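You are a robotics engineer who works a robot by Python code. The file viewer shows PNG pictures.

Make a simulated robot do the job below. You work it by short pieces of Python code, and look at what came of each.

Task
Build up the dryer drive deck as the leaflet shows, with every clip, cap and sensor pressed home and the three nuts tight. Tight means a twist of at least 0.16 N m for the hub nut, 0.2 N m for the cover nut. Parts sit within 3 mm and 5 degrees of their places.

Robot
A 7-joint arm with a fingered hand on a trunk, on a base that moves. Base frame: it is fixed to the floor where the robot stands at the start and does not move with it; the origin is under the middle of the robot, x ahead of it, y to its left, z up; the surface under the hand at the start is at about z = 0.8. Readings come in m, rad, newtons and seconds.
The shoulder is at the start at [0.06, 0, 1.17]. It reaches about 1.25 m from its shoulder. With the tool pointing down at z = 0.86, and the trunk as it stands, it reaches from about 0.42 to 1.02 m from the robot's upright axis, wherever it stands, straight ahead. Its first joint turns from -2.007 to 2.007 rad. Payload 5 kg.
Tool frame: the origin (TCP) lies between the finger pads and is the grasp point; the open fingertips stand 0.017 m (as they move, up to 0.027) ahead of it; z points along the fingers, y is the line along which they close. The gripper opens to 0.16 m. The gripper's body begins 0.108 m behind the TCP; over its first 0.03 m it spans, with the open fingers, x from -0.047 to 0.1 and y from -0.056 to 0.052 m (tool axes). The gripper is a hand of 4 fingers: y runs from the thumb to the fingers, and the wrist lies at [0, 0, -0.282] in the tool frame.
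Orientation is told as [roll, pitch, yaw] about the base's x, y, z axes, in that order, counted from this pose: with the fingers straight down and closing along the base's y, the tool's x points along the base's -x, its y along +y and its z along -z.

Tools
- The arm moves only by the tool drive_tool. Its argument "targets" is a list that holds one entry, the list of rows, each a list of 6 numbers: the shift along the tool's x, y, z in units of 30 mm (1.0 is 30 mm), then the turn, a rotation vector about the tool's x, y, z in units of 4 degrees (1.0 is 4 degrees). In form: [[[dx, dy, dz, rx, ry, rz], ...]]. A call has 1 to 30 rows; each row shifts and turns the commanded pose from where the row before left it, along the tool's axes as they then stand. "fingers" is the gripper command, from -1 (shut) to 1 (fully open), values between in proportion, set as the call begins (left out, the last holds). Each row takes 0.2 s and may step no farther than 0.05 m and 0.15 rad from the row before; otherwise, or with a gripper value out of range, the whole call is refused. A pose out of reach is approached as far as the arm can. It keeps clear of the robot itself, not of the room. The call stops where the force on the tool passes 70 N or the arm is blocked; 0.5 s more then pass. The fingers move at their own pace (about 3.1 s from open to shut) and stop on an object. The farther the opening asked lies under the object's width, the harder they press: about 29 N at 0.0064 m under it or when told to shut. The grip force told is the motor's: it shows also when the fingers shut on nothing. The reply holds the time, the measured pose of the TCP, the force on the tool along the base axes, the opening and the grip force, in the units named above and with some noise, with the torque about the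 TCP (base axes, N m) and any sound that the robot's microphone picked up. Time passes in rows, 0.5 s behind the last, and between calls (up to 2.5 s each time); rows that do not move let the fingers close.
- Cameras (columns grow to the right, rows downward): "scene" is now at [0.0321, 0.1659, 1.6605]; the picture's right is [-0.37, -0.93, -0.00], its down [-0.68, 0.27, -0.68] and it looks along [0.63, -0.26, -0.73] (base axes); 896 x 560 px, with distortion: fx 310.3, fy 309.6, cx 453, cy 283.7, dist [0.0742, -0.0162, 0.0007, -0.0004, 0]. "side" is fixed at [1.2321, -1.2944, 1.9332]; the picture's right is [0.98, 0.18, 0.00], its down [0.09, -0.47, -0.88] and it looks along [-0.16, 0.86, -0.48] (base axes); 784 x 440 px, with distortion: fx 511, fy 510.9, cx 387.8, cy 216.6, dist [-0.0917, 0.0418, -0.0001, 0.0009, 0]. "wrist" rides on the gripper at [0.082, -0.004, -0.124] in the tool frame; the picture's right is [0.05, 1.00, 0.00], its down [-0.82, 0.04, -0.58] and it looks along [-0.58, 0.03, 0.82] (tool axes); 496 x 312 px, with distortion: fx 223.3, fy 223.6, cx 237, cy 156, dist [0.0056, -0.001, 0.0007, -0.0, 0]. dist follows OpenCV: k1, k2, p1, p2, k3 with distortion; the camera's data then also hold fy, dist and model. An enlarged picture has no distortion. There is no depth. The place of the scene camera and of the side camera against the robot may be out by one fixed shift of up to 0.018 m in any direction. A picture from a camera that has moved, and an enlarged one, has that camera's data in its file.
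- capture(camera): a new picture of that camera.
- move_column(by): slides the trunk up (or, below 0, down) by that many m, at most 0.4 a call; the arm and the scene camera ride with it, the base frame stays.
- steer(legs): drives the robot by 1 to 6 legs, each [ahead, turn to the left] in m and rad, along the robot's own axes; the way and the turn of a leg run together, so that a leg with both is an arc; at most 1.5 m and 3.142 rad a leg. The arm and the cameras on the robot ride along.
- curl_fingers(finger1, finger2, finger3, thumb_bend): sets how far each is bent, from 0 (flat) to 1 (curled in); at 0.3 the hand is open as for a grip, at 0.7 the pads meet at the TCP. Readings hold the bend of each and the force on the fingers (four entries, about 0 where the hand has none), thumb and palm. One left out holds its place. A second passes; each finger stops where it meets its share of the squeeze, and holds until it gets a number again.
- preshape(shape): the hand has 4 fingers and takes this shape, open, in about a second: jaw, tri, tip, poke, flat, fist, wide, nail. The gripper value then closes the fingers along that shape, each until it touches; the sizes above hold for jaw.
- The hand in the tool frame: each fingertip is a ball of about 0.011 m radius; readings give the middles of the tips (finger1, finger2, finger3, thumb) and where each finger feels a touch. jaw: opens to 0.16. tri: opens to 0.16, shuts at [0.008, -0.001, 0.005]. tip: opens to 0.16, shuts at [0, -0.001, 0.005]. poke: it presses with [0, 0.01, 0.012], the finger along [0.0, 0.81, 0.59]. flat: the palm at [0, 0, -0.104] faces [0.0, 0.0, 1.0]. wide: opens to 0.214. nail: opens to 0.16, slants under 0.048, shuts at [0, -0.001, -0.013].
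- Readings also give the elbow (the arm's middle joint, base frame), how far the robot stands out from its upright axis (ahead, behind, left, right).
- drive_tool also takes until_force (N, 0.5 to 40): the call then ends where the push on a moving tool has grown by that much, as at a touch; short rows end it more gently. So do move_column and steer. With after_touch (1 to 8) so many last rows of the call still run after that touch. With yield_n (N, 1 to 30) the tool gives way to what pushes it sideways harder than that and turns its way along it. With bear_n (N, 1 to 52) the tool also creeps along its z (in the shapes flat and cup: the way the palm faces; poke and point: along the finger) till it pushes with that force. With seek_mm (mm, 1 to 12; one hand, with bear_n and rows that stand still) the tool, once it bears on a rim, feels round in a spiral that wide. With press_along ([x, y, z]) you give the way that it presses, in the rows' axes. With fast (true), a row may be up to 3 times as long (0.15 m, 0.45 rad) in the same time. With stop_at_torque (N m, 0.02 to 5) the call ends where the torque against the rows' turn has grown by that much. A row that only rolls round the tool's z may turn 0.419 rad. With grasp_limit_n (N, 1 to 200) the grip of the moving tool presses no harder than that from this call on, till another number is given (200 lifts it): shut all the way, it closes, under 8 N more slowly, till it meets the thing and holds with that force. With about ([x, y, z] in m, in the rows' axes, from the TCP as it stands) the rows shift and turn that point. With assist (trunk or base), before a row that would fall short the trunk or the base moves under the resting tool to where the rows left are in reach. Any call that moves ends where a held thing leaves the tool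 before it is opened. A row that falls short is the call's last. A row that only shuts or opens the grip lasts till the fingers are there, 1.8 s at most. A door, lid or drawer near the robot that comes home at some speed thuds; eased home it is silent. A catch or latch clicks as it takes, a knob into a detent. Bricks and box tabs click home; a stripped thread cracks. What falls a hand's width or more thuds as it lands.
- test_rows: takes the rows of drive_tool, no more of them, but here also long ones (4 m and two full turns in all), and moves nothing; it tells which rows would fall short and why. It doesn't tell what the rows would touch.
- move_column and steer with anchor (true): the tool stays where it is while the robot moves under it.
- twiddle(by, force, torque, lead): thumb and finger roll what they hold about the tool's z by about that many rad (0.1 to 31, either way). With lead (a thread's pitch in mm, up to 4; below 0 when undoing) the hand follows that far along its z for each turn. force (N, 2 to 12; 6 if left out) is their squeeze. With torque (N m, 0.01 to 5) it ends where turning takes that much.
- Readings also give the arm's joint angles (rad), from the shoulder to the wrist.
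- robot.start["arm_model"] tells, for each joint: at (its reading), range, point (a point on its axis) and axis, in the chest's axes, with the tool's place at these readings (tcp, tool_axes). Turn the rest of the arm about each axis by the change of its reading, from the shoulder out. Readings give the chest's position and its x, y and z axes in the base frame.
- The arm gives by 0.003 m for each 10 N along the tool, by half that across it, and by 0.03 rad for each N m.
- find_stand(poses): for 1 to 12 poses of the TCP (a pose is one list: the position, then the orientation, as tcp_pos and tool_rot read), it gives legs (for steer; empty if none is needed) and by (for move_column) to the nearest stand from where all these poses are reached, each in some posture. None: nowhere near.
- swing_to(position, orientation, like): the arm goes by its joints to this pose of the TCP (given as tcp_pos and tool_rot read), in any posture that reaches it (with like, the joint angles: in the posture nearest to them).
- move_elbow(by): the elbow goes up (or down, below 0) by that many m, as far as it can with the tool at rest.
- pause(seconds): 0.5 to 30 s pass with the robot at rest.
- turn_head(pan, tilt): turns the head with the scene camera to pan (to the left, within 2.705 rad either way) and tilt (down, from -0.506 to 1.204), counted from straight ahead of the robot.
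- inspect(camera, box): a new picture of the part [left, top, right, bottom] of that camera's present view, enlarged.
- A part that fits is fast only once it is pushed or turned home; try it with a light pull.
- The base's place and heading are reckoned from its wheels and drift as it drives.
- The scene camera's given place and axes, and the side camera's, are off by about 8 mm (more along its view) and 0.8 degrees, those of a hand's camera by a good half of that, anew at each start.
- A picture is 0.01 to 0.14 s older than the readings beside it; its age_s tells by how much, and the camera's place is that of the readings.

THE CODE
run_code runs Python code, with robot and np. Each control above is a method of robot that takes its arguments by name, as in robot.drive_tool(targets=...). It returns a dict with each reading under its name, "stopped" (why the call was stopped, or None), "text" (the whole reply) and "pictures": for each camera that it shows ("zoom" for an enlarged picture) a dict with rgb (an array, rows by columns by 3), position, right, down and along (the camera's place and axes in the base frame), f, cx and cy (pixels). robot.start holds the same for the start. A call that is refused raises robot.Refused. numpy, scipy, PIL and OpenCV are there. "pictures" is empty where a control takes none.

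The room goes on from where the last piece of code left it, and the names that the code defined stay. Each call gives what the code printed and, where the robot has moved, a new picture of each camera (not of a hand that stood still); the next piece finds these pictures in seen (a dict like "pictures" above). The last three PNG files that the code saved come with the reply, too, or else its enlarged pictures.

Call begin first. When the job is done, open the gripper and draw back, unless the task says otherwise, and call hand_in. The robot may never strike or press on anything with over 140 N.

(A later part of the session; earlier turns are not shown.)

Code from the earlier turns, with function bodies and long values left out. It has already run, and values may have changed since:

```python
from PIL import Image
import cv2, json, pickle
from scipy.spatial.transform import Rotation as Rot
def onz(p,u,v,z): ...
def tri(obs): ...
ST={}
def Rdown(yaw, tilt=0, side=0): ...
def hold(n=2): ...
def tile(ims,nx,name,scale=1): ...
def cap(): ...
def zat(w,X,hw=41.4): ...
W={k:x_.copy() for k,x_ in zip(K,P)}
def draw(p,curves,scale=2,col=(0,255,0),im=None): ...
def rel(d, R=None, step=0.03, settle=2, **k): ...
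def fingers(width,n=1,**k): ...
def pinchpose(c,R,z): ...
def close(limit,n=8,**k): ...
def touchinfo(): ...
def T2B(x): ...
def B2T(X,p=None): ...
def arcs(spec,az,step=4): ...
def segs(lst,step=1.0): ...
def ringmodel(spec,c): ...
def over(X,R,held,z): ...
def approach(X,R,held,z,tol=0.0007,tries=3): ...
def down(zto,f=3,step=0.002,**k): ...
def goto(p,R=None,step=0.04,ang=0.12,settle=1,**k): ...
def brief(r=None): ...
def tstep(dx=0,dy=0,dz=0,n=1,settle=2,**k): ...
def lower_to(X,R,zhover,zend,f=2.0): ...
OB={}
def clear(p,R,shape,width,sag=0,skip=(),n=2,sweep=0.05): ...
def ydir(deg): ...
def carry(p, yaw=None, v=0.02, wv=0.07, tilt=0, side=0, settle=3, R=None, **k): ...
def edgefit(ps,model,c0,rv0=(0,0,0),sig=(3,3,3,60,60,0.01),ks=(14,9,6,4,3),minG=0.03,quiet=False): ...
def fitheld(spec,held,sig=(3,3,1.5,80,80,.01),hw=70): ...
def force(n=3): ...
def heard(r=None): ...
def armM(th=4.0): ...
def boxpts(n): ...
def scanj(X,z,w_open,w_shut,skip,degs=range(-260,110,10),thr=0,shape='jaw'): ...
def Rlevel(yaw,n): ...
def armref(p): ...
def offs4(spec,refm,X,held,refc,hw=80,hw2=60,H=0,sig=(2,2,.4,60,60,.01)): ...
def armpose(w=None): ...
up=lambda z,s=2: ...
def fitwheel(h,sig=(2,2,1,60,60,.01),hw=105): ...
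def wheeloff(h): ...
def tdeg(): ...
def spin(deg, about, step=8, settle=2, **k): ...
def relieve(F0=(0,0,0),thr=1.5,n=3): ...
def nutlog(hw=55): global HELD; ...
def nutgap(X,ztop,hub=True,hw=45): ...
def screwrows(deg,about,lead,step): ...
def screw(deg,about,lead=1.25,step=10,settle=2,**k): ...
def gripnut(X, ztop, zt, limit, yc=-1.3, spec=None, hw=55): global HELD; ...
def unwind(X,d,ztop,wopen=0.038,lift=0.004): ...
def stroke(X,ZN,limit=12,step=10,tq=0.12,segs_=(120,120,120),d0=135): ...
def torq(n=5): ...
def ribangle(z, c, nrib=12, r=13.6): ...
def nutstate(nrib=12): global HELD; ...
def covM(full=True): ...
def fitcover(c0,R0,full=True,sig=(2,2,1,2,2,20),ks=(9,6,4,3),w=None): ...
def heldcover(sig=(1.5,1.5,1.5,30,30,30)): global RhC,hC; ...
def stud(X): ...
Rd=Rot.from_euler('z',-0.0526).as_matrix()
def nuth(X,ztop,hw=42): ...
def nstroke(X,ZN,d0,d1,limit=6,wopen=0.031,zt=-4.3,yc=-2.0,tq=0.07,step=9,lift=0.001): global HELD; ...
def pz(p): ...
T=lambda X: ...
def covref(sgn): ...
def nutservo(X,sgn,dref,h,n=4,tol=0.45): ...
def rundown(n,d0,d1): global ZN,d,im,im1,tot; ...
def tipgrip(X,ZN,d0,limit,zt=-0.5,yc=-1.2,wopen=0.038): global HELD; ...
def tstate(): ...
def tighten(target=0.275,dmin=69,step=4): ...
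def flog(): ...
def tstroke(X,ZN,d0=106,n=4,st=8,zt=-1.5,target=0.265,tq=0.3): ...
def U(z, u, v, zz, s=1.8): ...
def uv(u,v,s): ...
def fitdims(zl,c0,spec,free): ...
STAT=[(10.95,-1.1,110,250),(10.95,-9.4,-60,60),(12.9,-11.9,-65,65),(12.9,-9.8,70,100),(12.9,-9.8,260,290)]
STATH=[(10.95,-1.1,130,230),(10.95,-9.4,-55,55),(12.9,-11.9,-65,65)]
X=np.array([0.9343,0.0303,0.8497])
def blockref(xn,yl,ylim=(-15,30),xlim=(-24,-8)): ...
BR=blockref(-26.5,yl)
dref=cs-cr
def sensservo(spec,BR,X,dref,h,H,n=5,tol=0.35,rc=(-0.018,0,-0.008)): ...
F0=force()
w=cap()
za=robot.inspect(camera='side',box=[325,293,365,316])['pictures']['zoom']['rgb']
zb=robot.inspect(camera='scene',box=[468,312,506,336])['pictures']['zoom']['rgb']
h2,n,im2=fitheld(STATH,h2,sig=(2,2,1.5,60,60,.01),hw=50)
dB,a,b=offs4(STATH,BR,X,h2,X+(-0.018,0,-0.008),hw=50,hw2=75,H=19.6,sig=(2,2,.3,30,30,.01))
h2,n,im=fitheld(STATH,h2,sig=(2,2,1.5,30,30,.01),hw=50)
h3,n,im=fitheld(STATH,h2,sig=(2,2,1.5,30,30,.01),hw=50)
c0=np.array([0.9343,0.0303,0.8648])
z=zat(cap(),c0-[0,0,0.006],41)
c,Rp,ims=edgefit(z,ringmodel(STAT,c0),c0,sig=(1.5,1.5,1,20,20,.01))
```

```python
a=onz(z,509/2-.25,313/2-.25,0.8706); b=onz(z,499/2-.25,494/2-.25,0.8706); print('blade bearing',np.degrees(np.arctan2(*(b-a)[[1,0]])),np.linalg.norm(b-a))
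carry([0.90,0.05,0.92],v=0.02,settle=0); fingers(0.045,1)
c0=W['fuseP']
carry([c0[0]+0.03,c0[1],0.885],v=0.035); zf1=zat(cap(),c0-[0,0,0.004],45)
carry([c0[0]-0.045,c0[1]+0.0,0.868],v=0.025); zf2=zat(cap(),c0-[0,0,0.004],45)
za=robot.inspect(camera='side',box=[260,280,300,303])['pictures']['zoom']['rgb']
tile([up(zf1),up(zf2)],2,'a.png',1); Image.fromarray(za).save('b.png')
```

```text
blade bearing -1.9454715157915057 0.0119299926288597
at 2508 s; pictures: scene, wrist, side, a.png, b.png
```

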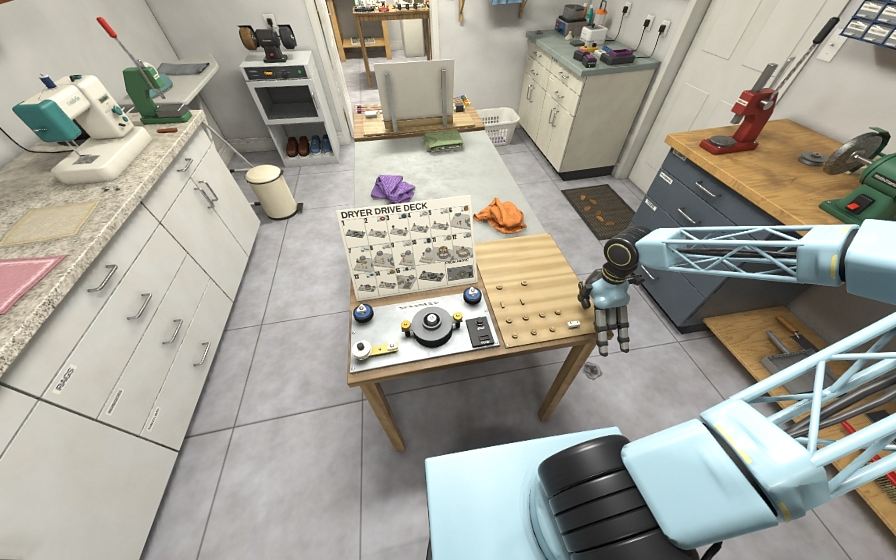

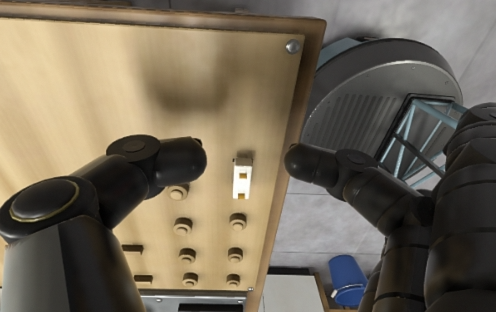

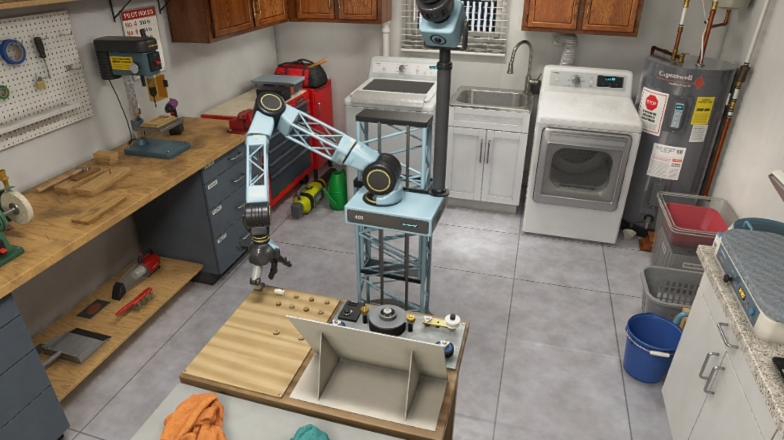

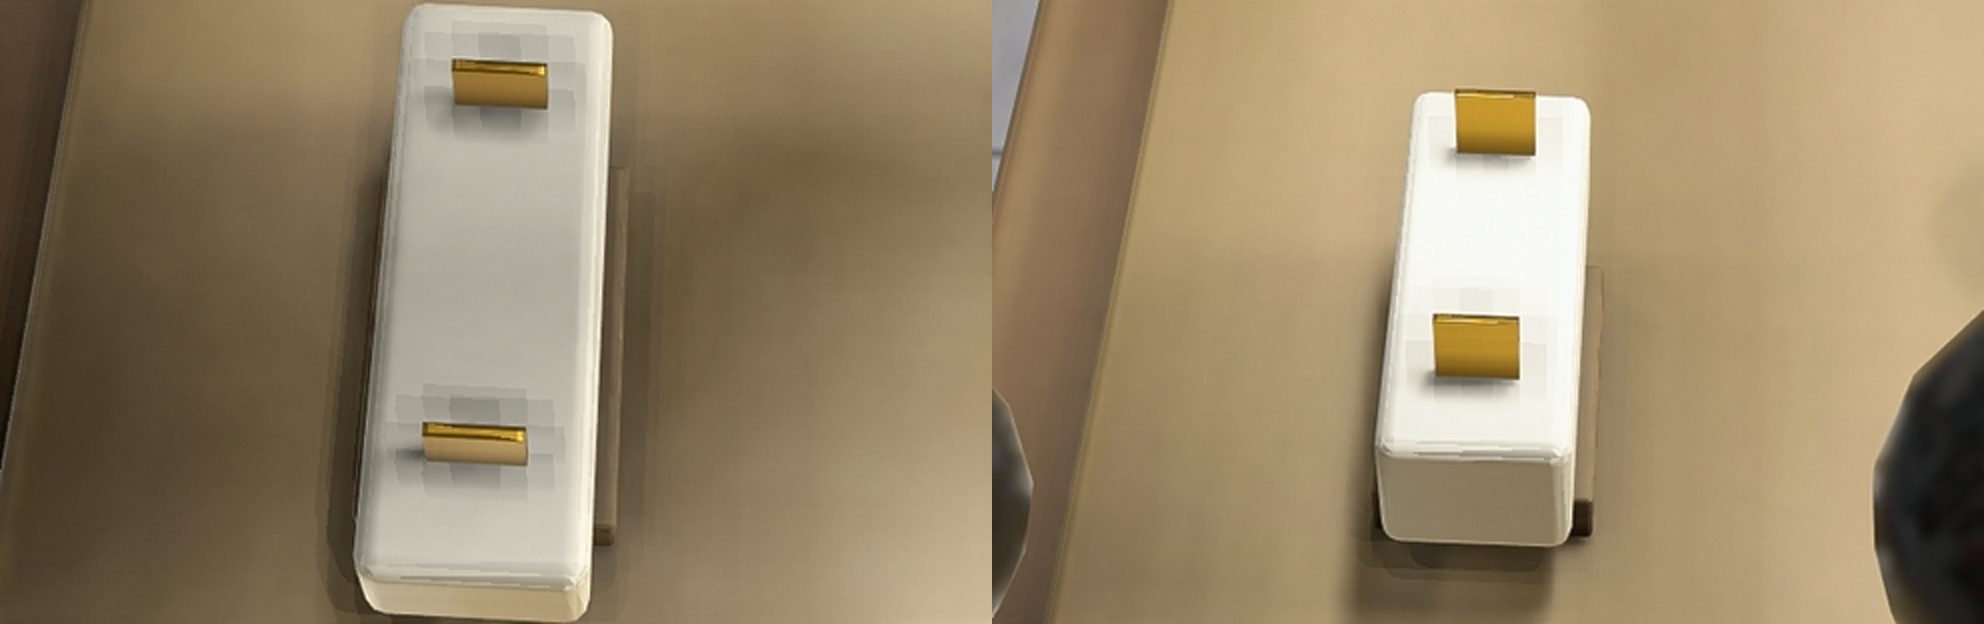

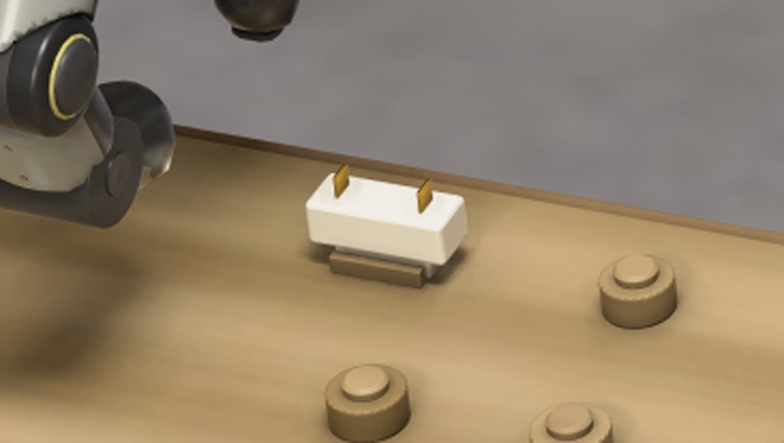

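```python
B=np.array([tri([(zf1,*uv(*a,2)),(zf2,*uv(b[0]-992,b[1],2))]) for a,b in [((453,64),(1456,92)),((546,68),(1535,95)),((423,428),(1434,318)),((526,432),(1518,321))]])
print(np.round(B,4),B.mean(0)); sep=B[:2].mean(0)-B[2:].mean(0); print(sep*1e3,np.degrees(np.arctan2(sep[1],sep[0])))
for nm,a,b in [('blade base',(475,463),(1477,378)),('far top',(511,8),(1502,95)),('near top edge',(473,588),(1475,461)),('near bottom',(478,618),(1477,544))]:
    P=tri([(zf1,*uv(*a,2)),(zf2,*uv(b[0]-992,b[1],2))]); print(nm,np.round((P-B.mean(0))*1e3,1))
zt=B[:,2].mean()-0.007
for z_,pts in ((zf1,[(385,290),(603,300)]),(zf2,[(1395-992,280),(1584-992,286)])):
    Q=np.array([onz(z_,*uv(*p,2),zt) for p in pts]); print('width',np.round((Q-B.mean(0))*1e3,1))
```

```text
[[0.6679 0.1043 0.8512]
 [0.6676 0.0983 0.8511]
 [0.6454 0.1055 0.8513]
 [0.6452 0.0995 0.8512]] [0.6566 0.1019 0.8512]
[22.4393 -1.1774 -0.1423] -3.0035444186232705
blade base [-11.7   0.7  -5.8]
far top [18.  -1.  -6.9]
near top edge [-18.6   0.7  -6.6]
near bottom [-18.4   0.8 -17. ]
width [[-0.9  6.7 -7. ]
 [-1.6 -7.2 -7. ]]
width [[-1.3  7.  -7. ]
 [-1.9 -7.2 -7. ]]
at 2508 s; pictures: none, as the robot has not moved
```

```python
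def fuseM(held=True):
    L=[((-17.9,-5.5,-10.6),(-17.9,5.5,-10.6)),((17.7,-5.3,-0.6),(17.7,5.3,-0.6)),((-11.6,-2.6,0),(-11.6,2.6,0)),((-10.8,-2.6,5.9),(-10.8,2.6,5.9))]
    for q in(-1,1):
        L+=[((-16,q*7,-1.1),(-8 if held else 16,q*7,-1.1)),((-17.2,q*7,-2),(-17.2,q*7,-9)),((-11.5,q*3,0.5),(-11.5,q*3,5.3))]
        if not held: L+=[((10.9,q*3,0.5),(10.9,q*3,5.3))]
    if not held: L+=[((10.8,-2.6,0),(10.8,2.6,0)),((11.6,-2.6,5.9),(11.6,2.6,5.9))]
    return segs(L,0.5)
c0=np.array([0.6565,0.1018,0.8453])
c,Rp,ims=edgefit([zf1,zf2],fuseM(False),c0,rv0=(0,0,-0.0526),sig=(1,1,.5,3,3,20),ks=(8,6,4,3))
R=Rdown(ydir(87)); fingers(0.022,2,grasp_limit_n=6)
print(clear(pinchpose(c,R,0.8405),R,'nail',0.022,0,('fuseP',),3),clear(pinchpose(c,R,0.8405),R,'nail',0.004,1,('fuseP',),3))
carry(pinchpose(c,R,0.868),ydir(87),v=0.015)
lower_to(c,R,0.856,0.8418,f=2.5); hold(2)
def fitfuse(h,Rh,held=True,sig=(1.5,1.5,1,30,30,30),hw=55,w=None):
    z=zat(w or cap(),T2B(h+[0.003,0,0.002]),hw); c0=z['tcp']+z['Rt']@h
    c,Rp,ims=edgefit(z,fuseM(held),c0,rv0=Rot.from_matrix(z['Rt']@Rh).as_rotvec(),sig=sig,ks=(12,8,6,4,3),quiet=True)
    h=B2T(c,z); print('fuse',np.round(c,4),'in tool',np.round(h*1e3,1),'bearing %.2f'%np.degrees(np.arctan2(Rp[1,0],Rp[0,0])),'up deg',np.round(np.degrees(Rp[:2,2]),1)); return h,z['Rt'].T@Rp,ims[0],c,Rp,z
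h,Rh,im,_,_,_=fitfuse(B2T(c),ST['R'].T@Rp,False,sig=(2,2,1.5,2,2,10))
tile([ims[1],im],2,'a.png',0.9)
```

```text
fit c [0.6564 0.1018 0.8455] d [-0.13 -0.    0.25] rot deg [-0.03  0.05 -3.07] inl 0.63
[(13.9, 'ped2', 1), (48.8, 'pedc0', 1), (56.4, 'ped1', 1)] [(17.3, 'ped2', 1), (46.8, 'pedc0', 1), (58.2, 'ped1', 1)]
t 2515.9 p [0.6573 0.1035 0.8415] rot [ 0.003  0.002 -0.056] F [-0.6 -0.8 -0.5] T [ 0.01  0.   -0.01] w 0.0223 g 0.1 stop 
[]
err [0.9 0.7]
fuse [0.6551 0.1018 0.8476] in tool [ 2.2 -1.9 -5.9] bearing -3.01 up deg [0. 0.]
at 2516 s; pictures: scene, wrist, side, a.png
```

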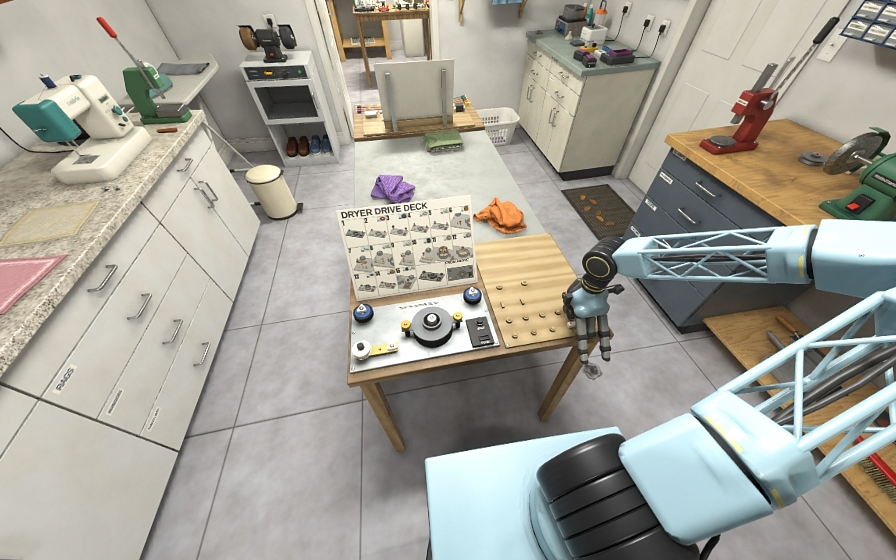

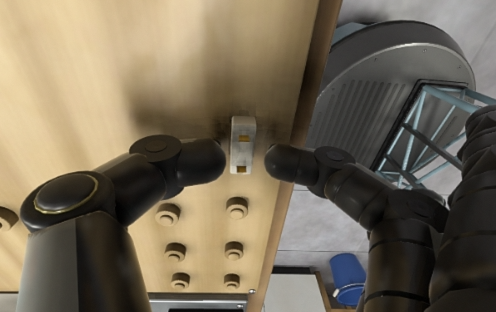

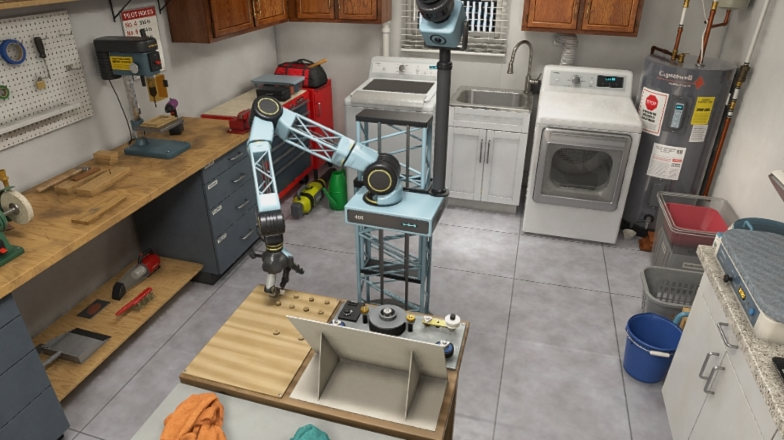

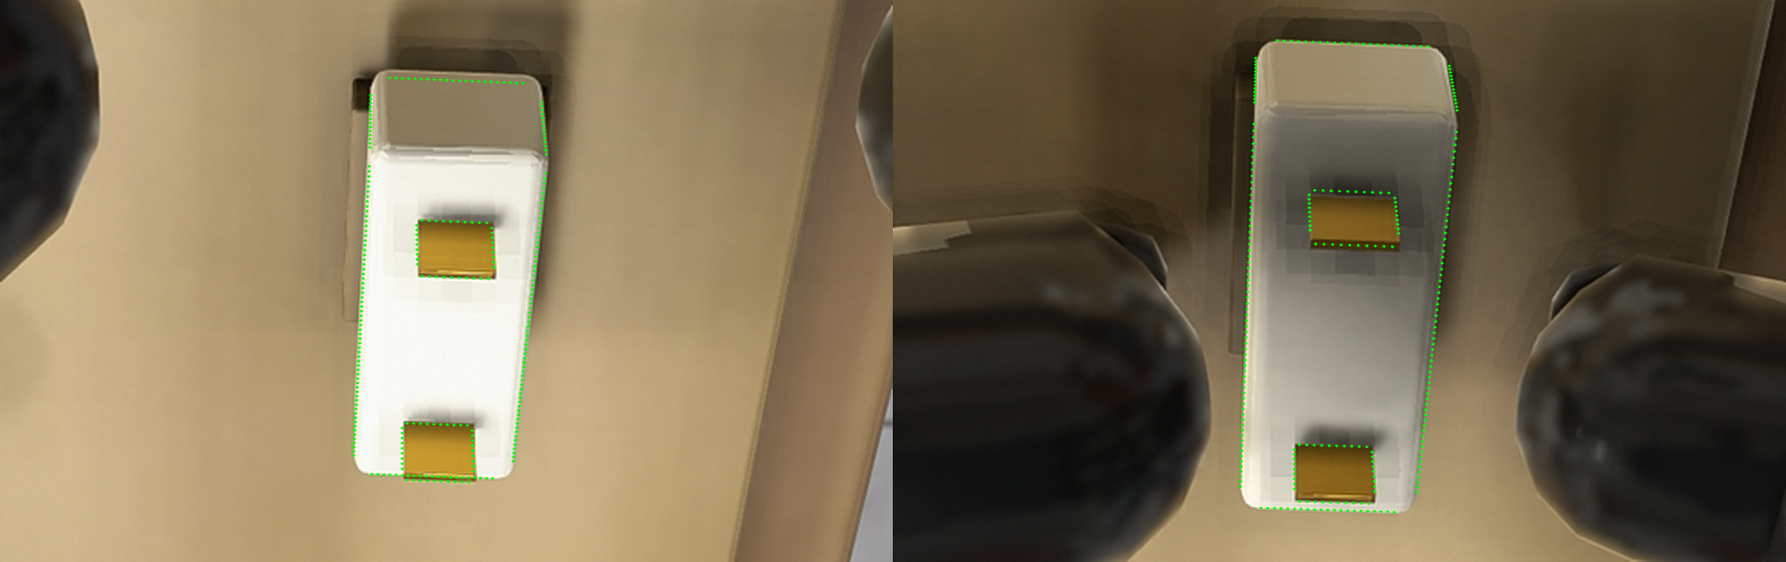

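```python
def fuseM(held=True):
    L=[((-18.15,-5.5,-11.1),(-18.15,5.5,-11.1)),((18.1,-5.3,-0.95),(18.1,5.3,-0.95)),((-11.6,-2.6,0),(-11.6,2.6,0)),((-10.8,-2.6,5.9),(-10.8,2.6,5.9))]
    for q in(-1,1):
        L+=[((-16,q*7,-1.1),(-8 if held else 16,q*7,-1.1)),((-17.2,q*7,-2),(-17.2,q*7,-9)),((-11.5,q*3,0.5),(-11.5,q*3,5.3))]
        if not held: L+=[((10.9,q*3,0.5),(10.9,q*3,5.3))]
    if not held: L+=[((10.8,-2.6,0),(10.8,2.6,0)),((11.6,-2.6,5.9),(11.6,2.6,5.9))]
    return segs(L,0.5)
for i in range(4):
    h,Rh,im,cc,_,_=fitfuse(B2T(c),ST['R'].T@Rp,False,sig=(2,2,.8,2,2,10)); e=h*1e3-np.array([0,-1.6,-4.8])
    if abs(e[0])<0.5 and abs(e[1])<0.7 and abs(e[2])<0.5: break
    tstep(*(e*0.8),settle=3)
close(3.5,8); brief(); touchinfo()
h,Rh,im1,_,_,_=fitfuse(h,Rh,True,sig=(1.5,1.5,.5,20,20,20))
goto(ST['p']+[0,0,0.012],step=0.002,settle=1); close(6,3); brief()
h,Rh,im2,_,_,_=fitfuse(h,Rh,True,sig=(1.5,1.5,.5,40,40,40))
tile([im1,im2],2,'a.png',0.9)
```

```text
fuse [0.6561 0.1018 0.8464] in tool [ 1.1 -1.8 -4.7] bearing -3.13 up deg [0.1 0. ]
fuse [0.6562 0.1019 0.8458] in tool [-0.2 -1.  -4.9] bearing -3.24 up deg [0.1 0. ]
t 2519.9 p [0.6563 0.1031 0.8412] rot [ 0.003  0.002 -0.056] F [ 0.1 -0.1  1.4] T [ 0.   -0.01  0.  ] w 0.0066 g 3.2 stop 
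['touch: [-, [-0.0006, 0.0062, -0.0028], -, [0.0, -0.0085, -0.0032]]']
fuse [0.6561 0.1016 0.8461] in tool [ 0.  -1.2 -5. ] bearing -2.94 up deg [0.5 0.3]
t 2522.5 p [0.6556 0.104  0.854 ] rot [ 0.004  0.001 -0.054] F [ 0.  -0.3  0.2] T [-0.02 -0.01  0.02] w 0.0051 g 6.4 stop 
fuse [0.6557 0.1029 0.8584] in tool [ 0.1 -1.  -4.6] bearing -2.41 up deg [0.8 2.4]
at 2523 s; pictures: scene, wrist, side, a.png
```

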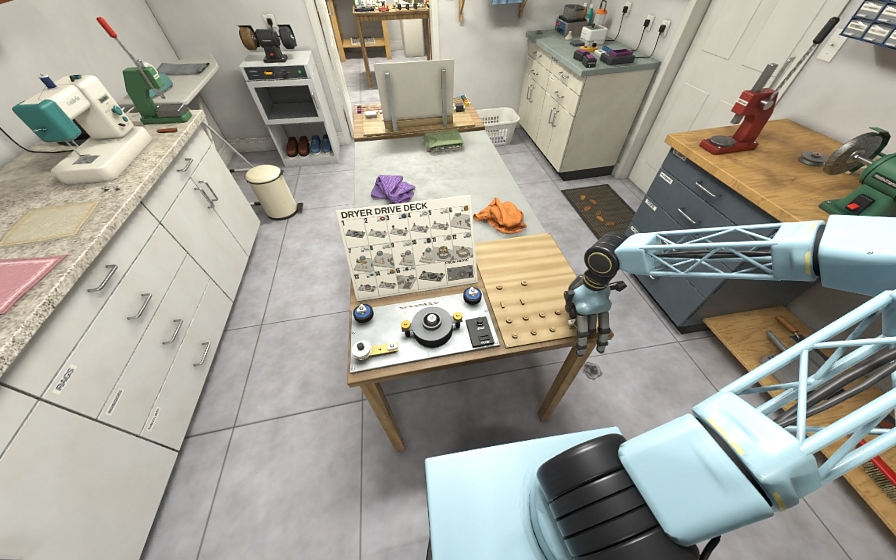

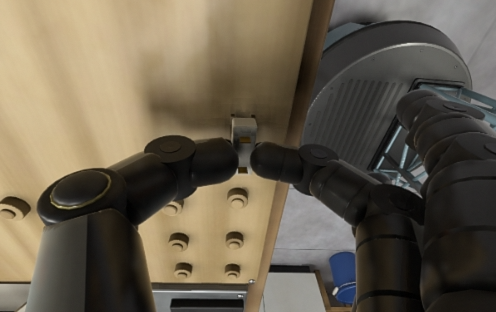

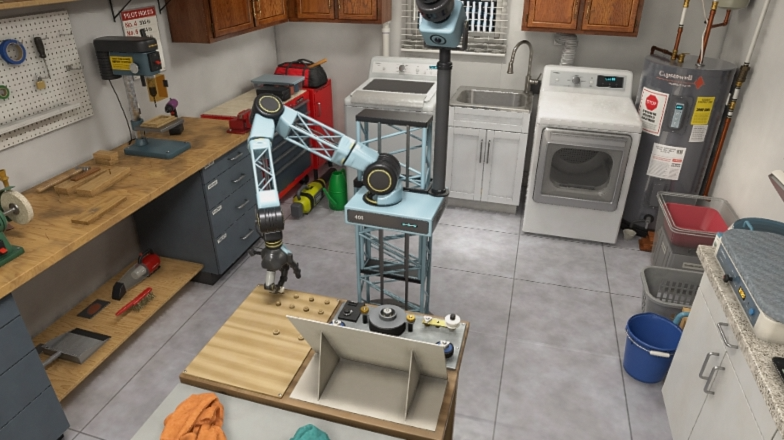

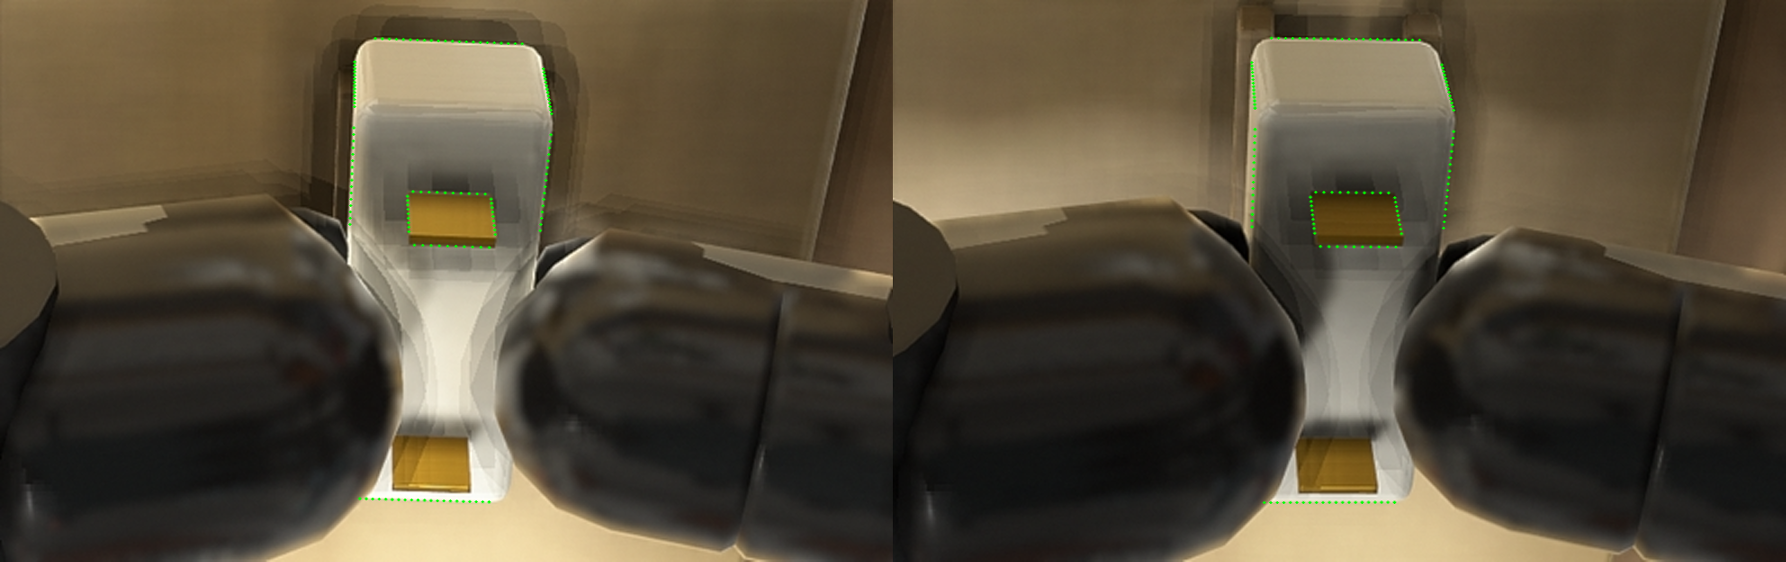

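```python
OB.pop('fuseP',None); OB['statD']=('c',np.array([0.9343,0.0303]),0.011,0.8646); OB['statBl']=('b',np.array([0.9343,0.0303]),(0.0065,0.003,-0.0526),0.8707)
X=np.array([0.9374,0.0852,0.8497]); R=Rdown(ydir(86.5))
print(clear(over(X,R,h,0.857),R,'nail',0.0051,1.0,('fuseS',),4))
carry([0.656,0.10,0.90],v=0.012,settle=0)
carry(over(X,R,h,0.90),ydir(86.5),v=0.02)
h,Rh,im2,_,_,_=fitfuse(h,Rh,False,sig=(1.5,1.5,.5,40,40,40))
approach(X+[0.012,0,0],R,h,0.895)
w=cap(); z=zat(w,X,50)
def slotM():
    L=[((-13.25,-4.5,0),(-13.25,4.5,0)),((13.25,-4.5,0),(13.25,4.5,0)),((-16,-7,-4.7),(-16,7,-4.7))]+[((-12,q*4.95,0),(8,q*4.95,0)) for q in(-1,1)]+[((-14,q*8,-0.4),(8,q*8,-0.4)) for q in(-1,1)]
    return segs(L,0.6)
cs,Rs,i1=edgefit(z,slotM(),X,rv0=(0,0,-0.0526),sig=(1.5,1.5,.01,.01,.01,5),ks=(8,6,4,3),minG=0.015)
br=lambda im,k=2.0: np.clip(im.astype(float)*k,0,255).astype(np.uint8)
tile([im2,br(i1[0])],2,'a.png',0.9)
```

```text
[(2.9, 'statD', 1), (3.8, 'statBl', 1), (12.8, 'block', 1), (15.6, 'statS', 1)]
fuse [0.9388 0.085  0.9035] in tool [-0.  -1.2 -4.3] bearing -3.19 up deg [0.6 2.8]
approach err mm [0.1 0.1 0. ]
fit c [0.9365 0.0847 0.8497] d [-0.87 -0.51 -0.  ] rot deg [-0.    0.   -3.02] inl 0.74
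at 2533 s; pictures: scene, wrist, side, a.png
```

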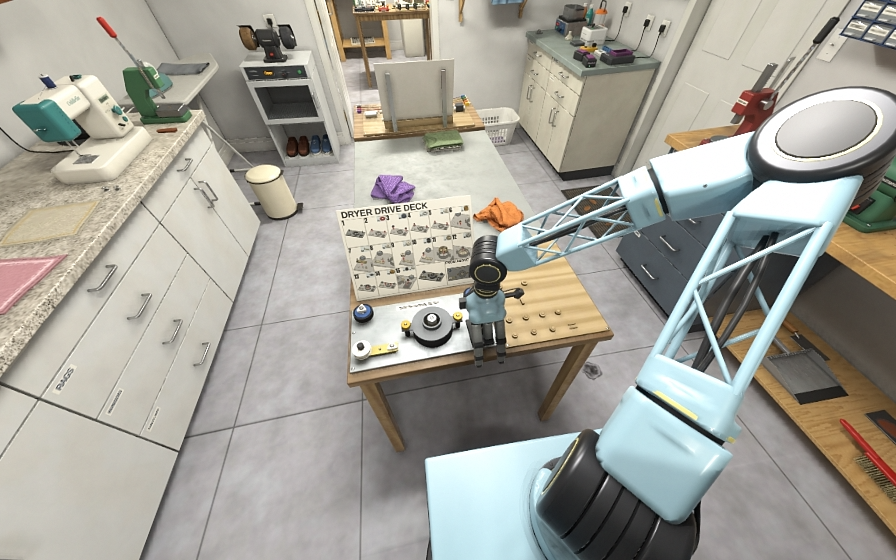

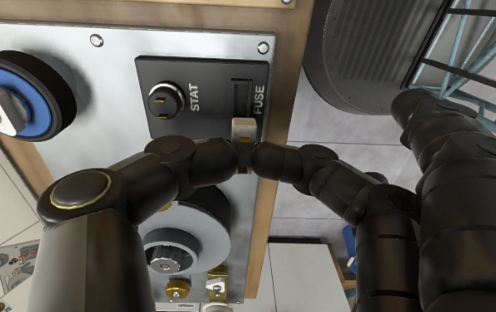

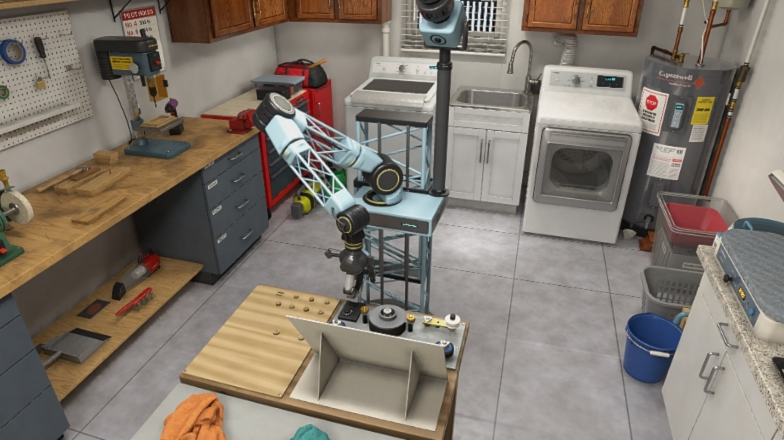

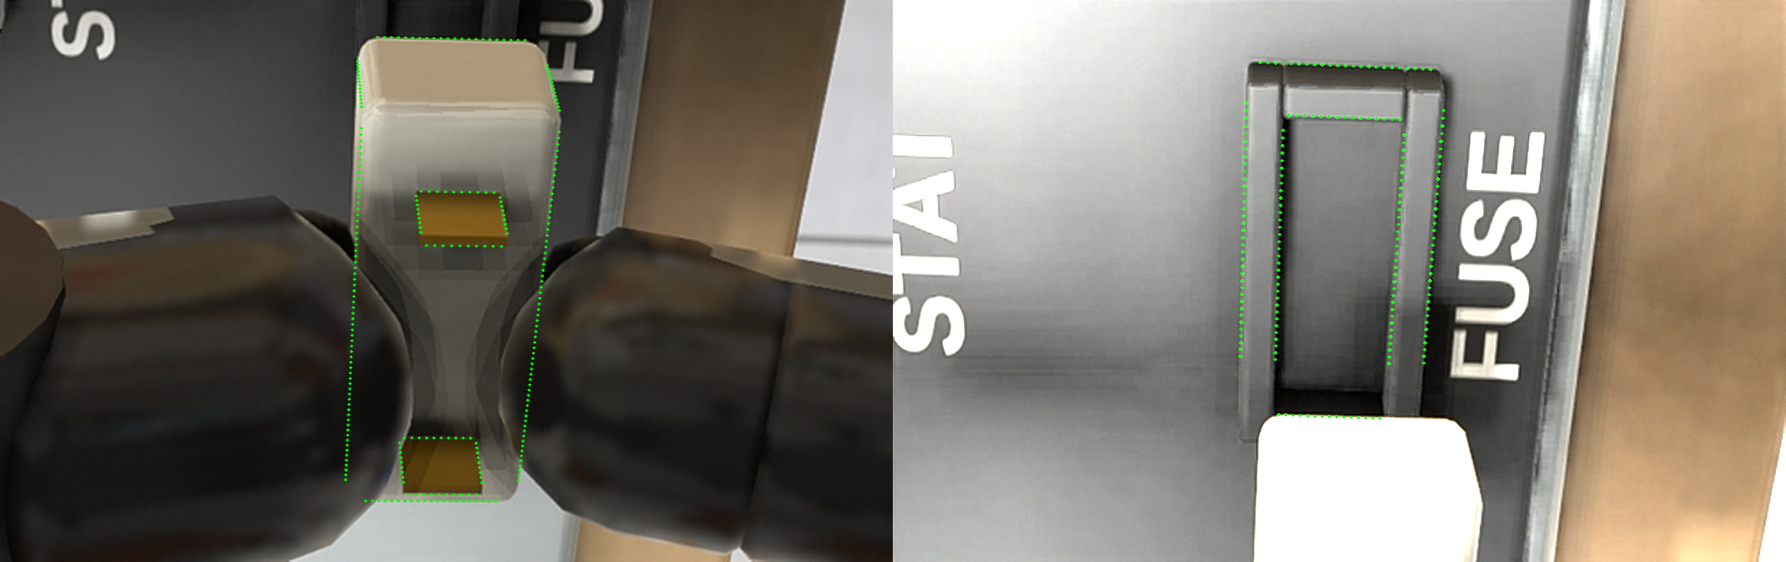

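```python
def slotM():
    L=[((-13.25,-4.5,0),(-13.25,4.5,0)),((-16,-7,-4.7),(-16,7,-4.7)),((-15.7,-7,0),(-15.7,7,0))]+[((-12,q*4.95,0),(8,q*4.95,0)) for q in(-1,1)]+[((-14,q*8,-0.4),(8,q*8,-0.4)) for q in(-1,1)]
    return segs(L,0.6)
cs,Rs,i1=edgefit(z,slotM(),cs,rv0=(0,0,-0.0526),sig=(1.5,1.5,.01,.01,.01,1),ks=(6,4,3),minG=0.015)
pr=onz(z,(1587-893)/1.8,50/1.8,0.8445); yr=(Rd.T@(pr-cs))[1]*1e3; print('right edge',yr)
BF=blockref(-26.7,yr,ylim=(-25,14),xlim=(-24,-12))
zb_=zat(w,X+[-0.015,0,-0.005],70)
cr,_,i2=edgefit(zb_,BF,cs,sig=(1.5,1.5,.01,.01,.01,.01),ks=(8,6,4,3)); dref=cs-cr; print(dref*1e3)
def fuseoff(h,Rh,H=16.5):
    w=cap(); h,Rh,im,c,Rp,zz=fitfuse(h,Rh,True,sig=(1.5,1.5,.3,30,30,30),w=w); foot=B2T(c-Rp[:,2]*H*1e-3,zz)
    z2=zat(w,X+[-0.018,0,-0.008],75); ca,_,ims2=edgefit(z2,BF,X,sig=(1.5,1.5,.01,.01,.01,.01),ks=(12,8,6,4,3),quiet=True)
    d=z2['Rt']@(B2T(ca+dref,z2)-foot)*1e3; print('   slot - foot',np.round(d,2),'z',ST['p'][2]); return d,h,Rh,im,ims2[0]
goto(over(X,R,h+[0,-0.0008,0],0.8655),R,step=0.004,settle=3,until_force=3); brief()
for i in range(5):
    d,h,Rh,a,b=fuseoff(h,Rh)
    if np.hypot(*d[:2])<0.35: break
    if i<4: rel([d[0]*0.8e-3,d[1]*0.8e-3,0],settle=3)
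tile([br(i1[0]),br(i2[0],1.5),a,br(b,1.5)],2,'a.png',0.8)
```

```text
fit c [0.9366 0.0847 0.8497] d [ 0.05 -0.01 -0.  ] rot deg [-0.    0.   -3.01] inl 0.7
right edge 19.804719833071125
fit c [0.9368 0.0844 0.8497] d [ 0.2  -0.31 -0.  ] rot deg [-0. -0. -0.] inl 1.0
[-0.1973  0.3131  0.    ]
t 2535.2 p [0.9384 0.087  0.8672] rot [ 0.003  0.005 -0.062] F [ 0.6  0.7 -0.5] T [-0.03  0.01 -0.03] w 0.0056 g 6.1 stop 
fuse [0.938  0.0851 0.8713] in tool [ 0.2 -2.  -4.2] bearing -4.12 up deg [2.2 1.9]
   slot - foot [ 0.17  2.82 -5.11] z 0.8672
fuse [0.9386 0.0886 0.8704] in tool [ 0.1 -1.7 -4.2] bearing -4.32 up deg [ 0.9 -1.2]
   slot - foot [-0.83 -4.1  -4.19] z 0.8661
fuse [0.9373 0.0852 0.8701] in tool [ 0.2 -1.6 -4.2] bearing -3.88 up deg [ 0.1 -2. ]
   slot - foot [-0.12  1.34 -3.95] z 0.8657
fuse [0.9379 0.0863 0.8701] in tool [ 0.2 -1.6 -4.2] bearing -3.60 up deg [ 0.  -2.1]
   slot - foot [-0.26  0.43 -3.93] z 0.8657
fuse [0.9379 0.0863 0.8701] in tool [ 0.2 -1.5 -4.3] bearing -3.52 up deg [ 0.  -2.1]
   slot - foot [-0.27  0.42 -3.88] z 0.8656
at 2539 s; pictures: scene, wrist, side, a.png
```

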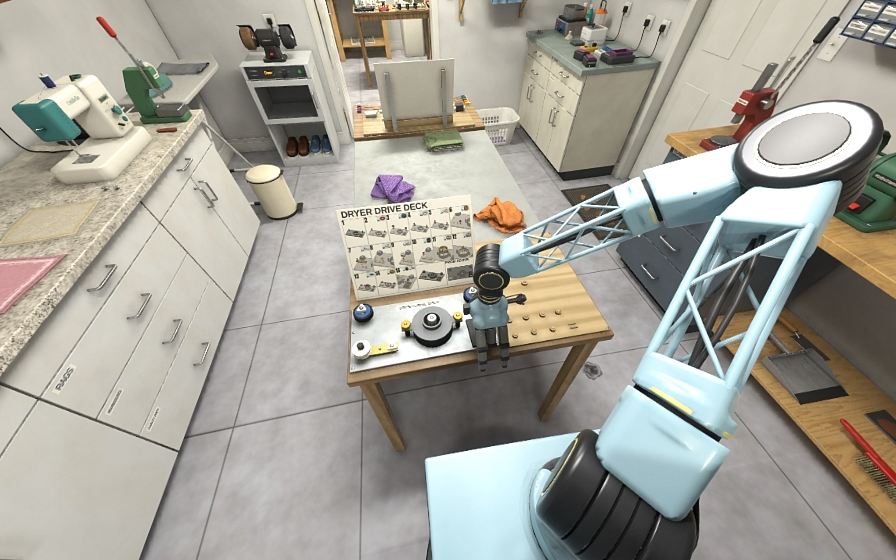

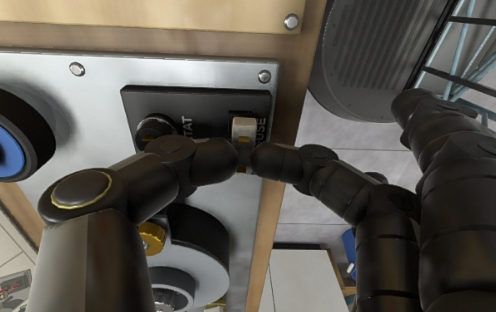

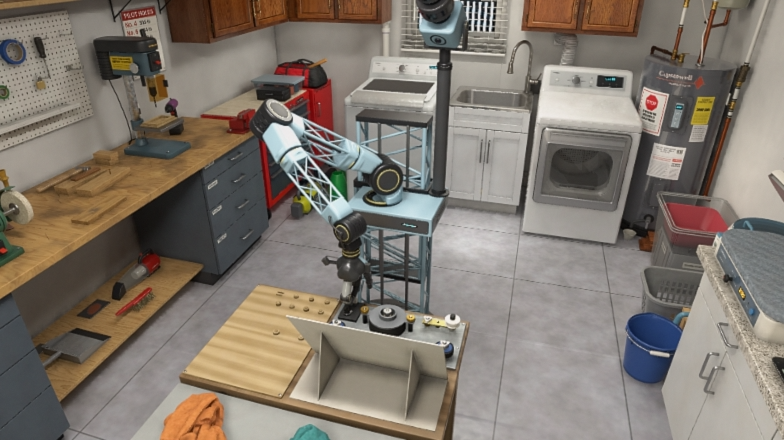

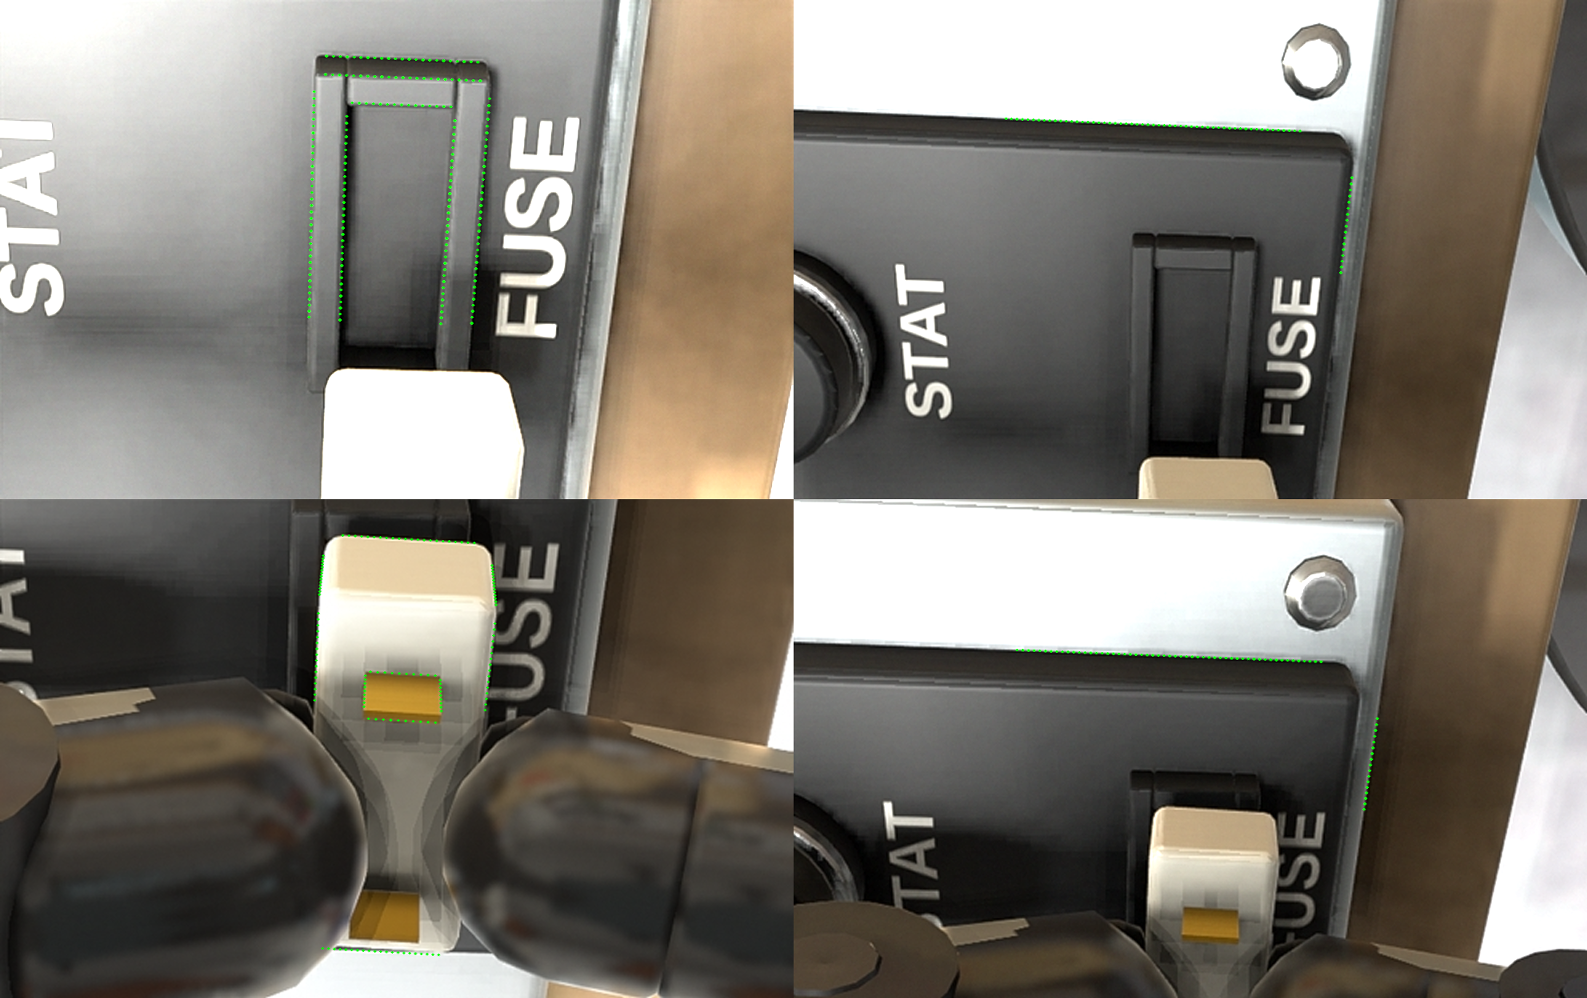

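```python
ps=onz(zb_,(1316-793.6)/1.6,62/1.6,0.8325); rs=np.linalg.norm(onz(zb_,(1349-793.6)/1.6,62/1.6,0.8325)-onz(zb_,(1283-793.6)/1.6,62/1.6,0.8325))/2; o=Rd.T@(ps-cs)*1e3; print(o,rs)
P1,T1=arcs([(rs*1e3,o[2],0,356,o[0],o[1])],0,6); P2,T2=segs([((-26.7,-25,-17.5),(-26.7,14,-17.5))],1.0)
BF=(np.vstack([P1,P2])@Rd.T,np.vstack([T1,T2])@Rd.T)
cr,_,i2=edgefit(zb_,BF,cs,sig=(1.5,1.5,.01,.01,.01,.01),ks=(6,4,3)); dref=cs-cr; print(dref*1e3)
def fuseoff(h,Rh,H=16.5):
    w=cap(); h,Rh,im,c,Rp,zz=fitfuse(h,Rh,True,sig=(1.5,1.5,.3,30,30,30),w=w); foot=B2T(c-Rp[:,2]*H*1e-3,zz)
    z2=zat(w,X+[-0.022,0.008,-0.010],75); ca,_,ims2=edgefit(z2,BF,X-dref,sig=(1.5,1.5,.01,.01,.01,.01),ks=(14,8,6,4,3),quiet=True)
    d=z2['Rt']@(B2T(ca+dref,z2)-foot)*1e3; print('   slot - foot',np.round(d,2),'z',ST['p'][2])
    return d,h,Rh,im,draw(z2,[np.repeat(ca+dref+slotM()[0]@Rd.T,2,0)[::2]],im=ims2[0],col=(0,255,255))
for i in range(5):
    d,h,Rh,a,b=fuseoff(h,Rh)
    if np.hypot(*d[:2])<0.35: break
    if i<4: rel([d[0]*0.75e-3,d[1]*0.75e-3,0],settle=3)
tile([a,br(b,1.5)],2,'a.png',1)
```

```text
[-34.8723  14.9979 -17.1999] 0.004253382389408074
fit c [0.9368 0.0847 0.8497] d [0.2  0.05 0.  ] rot deg [-0.  0.  0.] inl 0.82
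[-0.2014 -0.0483 -0.    ]
fuse [0.9379 0.0863 0.8701] in tool [ 0.2 -1.5 -4.3] bearing -3.51 up deg [ 0.  -2.1]
   slot - foot [-0.42 -1.96 -3.89] z 0.8656
fuse [0.938  0.0859 0.8704] in tool [ 0.2 -1.5 -4.4] bearing -3.55 up deg [-0.2 -2.2]
   slot - foot [-0.08 -0.85 -4.17] z 0.8662
fuse [0.9364 0.0841 0.8704] in tool [ 0.3 -1.5 -4.5] bearing -3.51 up deg [-0.4 -2.3]
   slot - foot [ 0.11 -0.19 -4.19] z 0.8659
at 2541 s; pictures: scene, wrist, side, a.png
```

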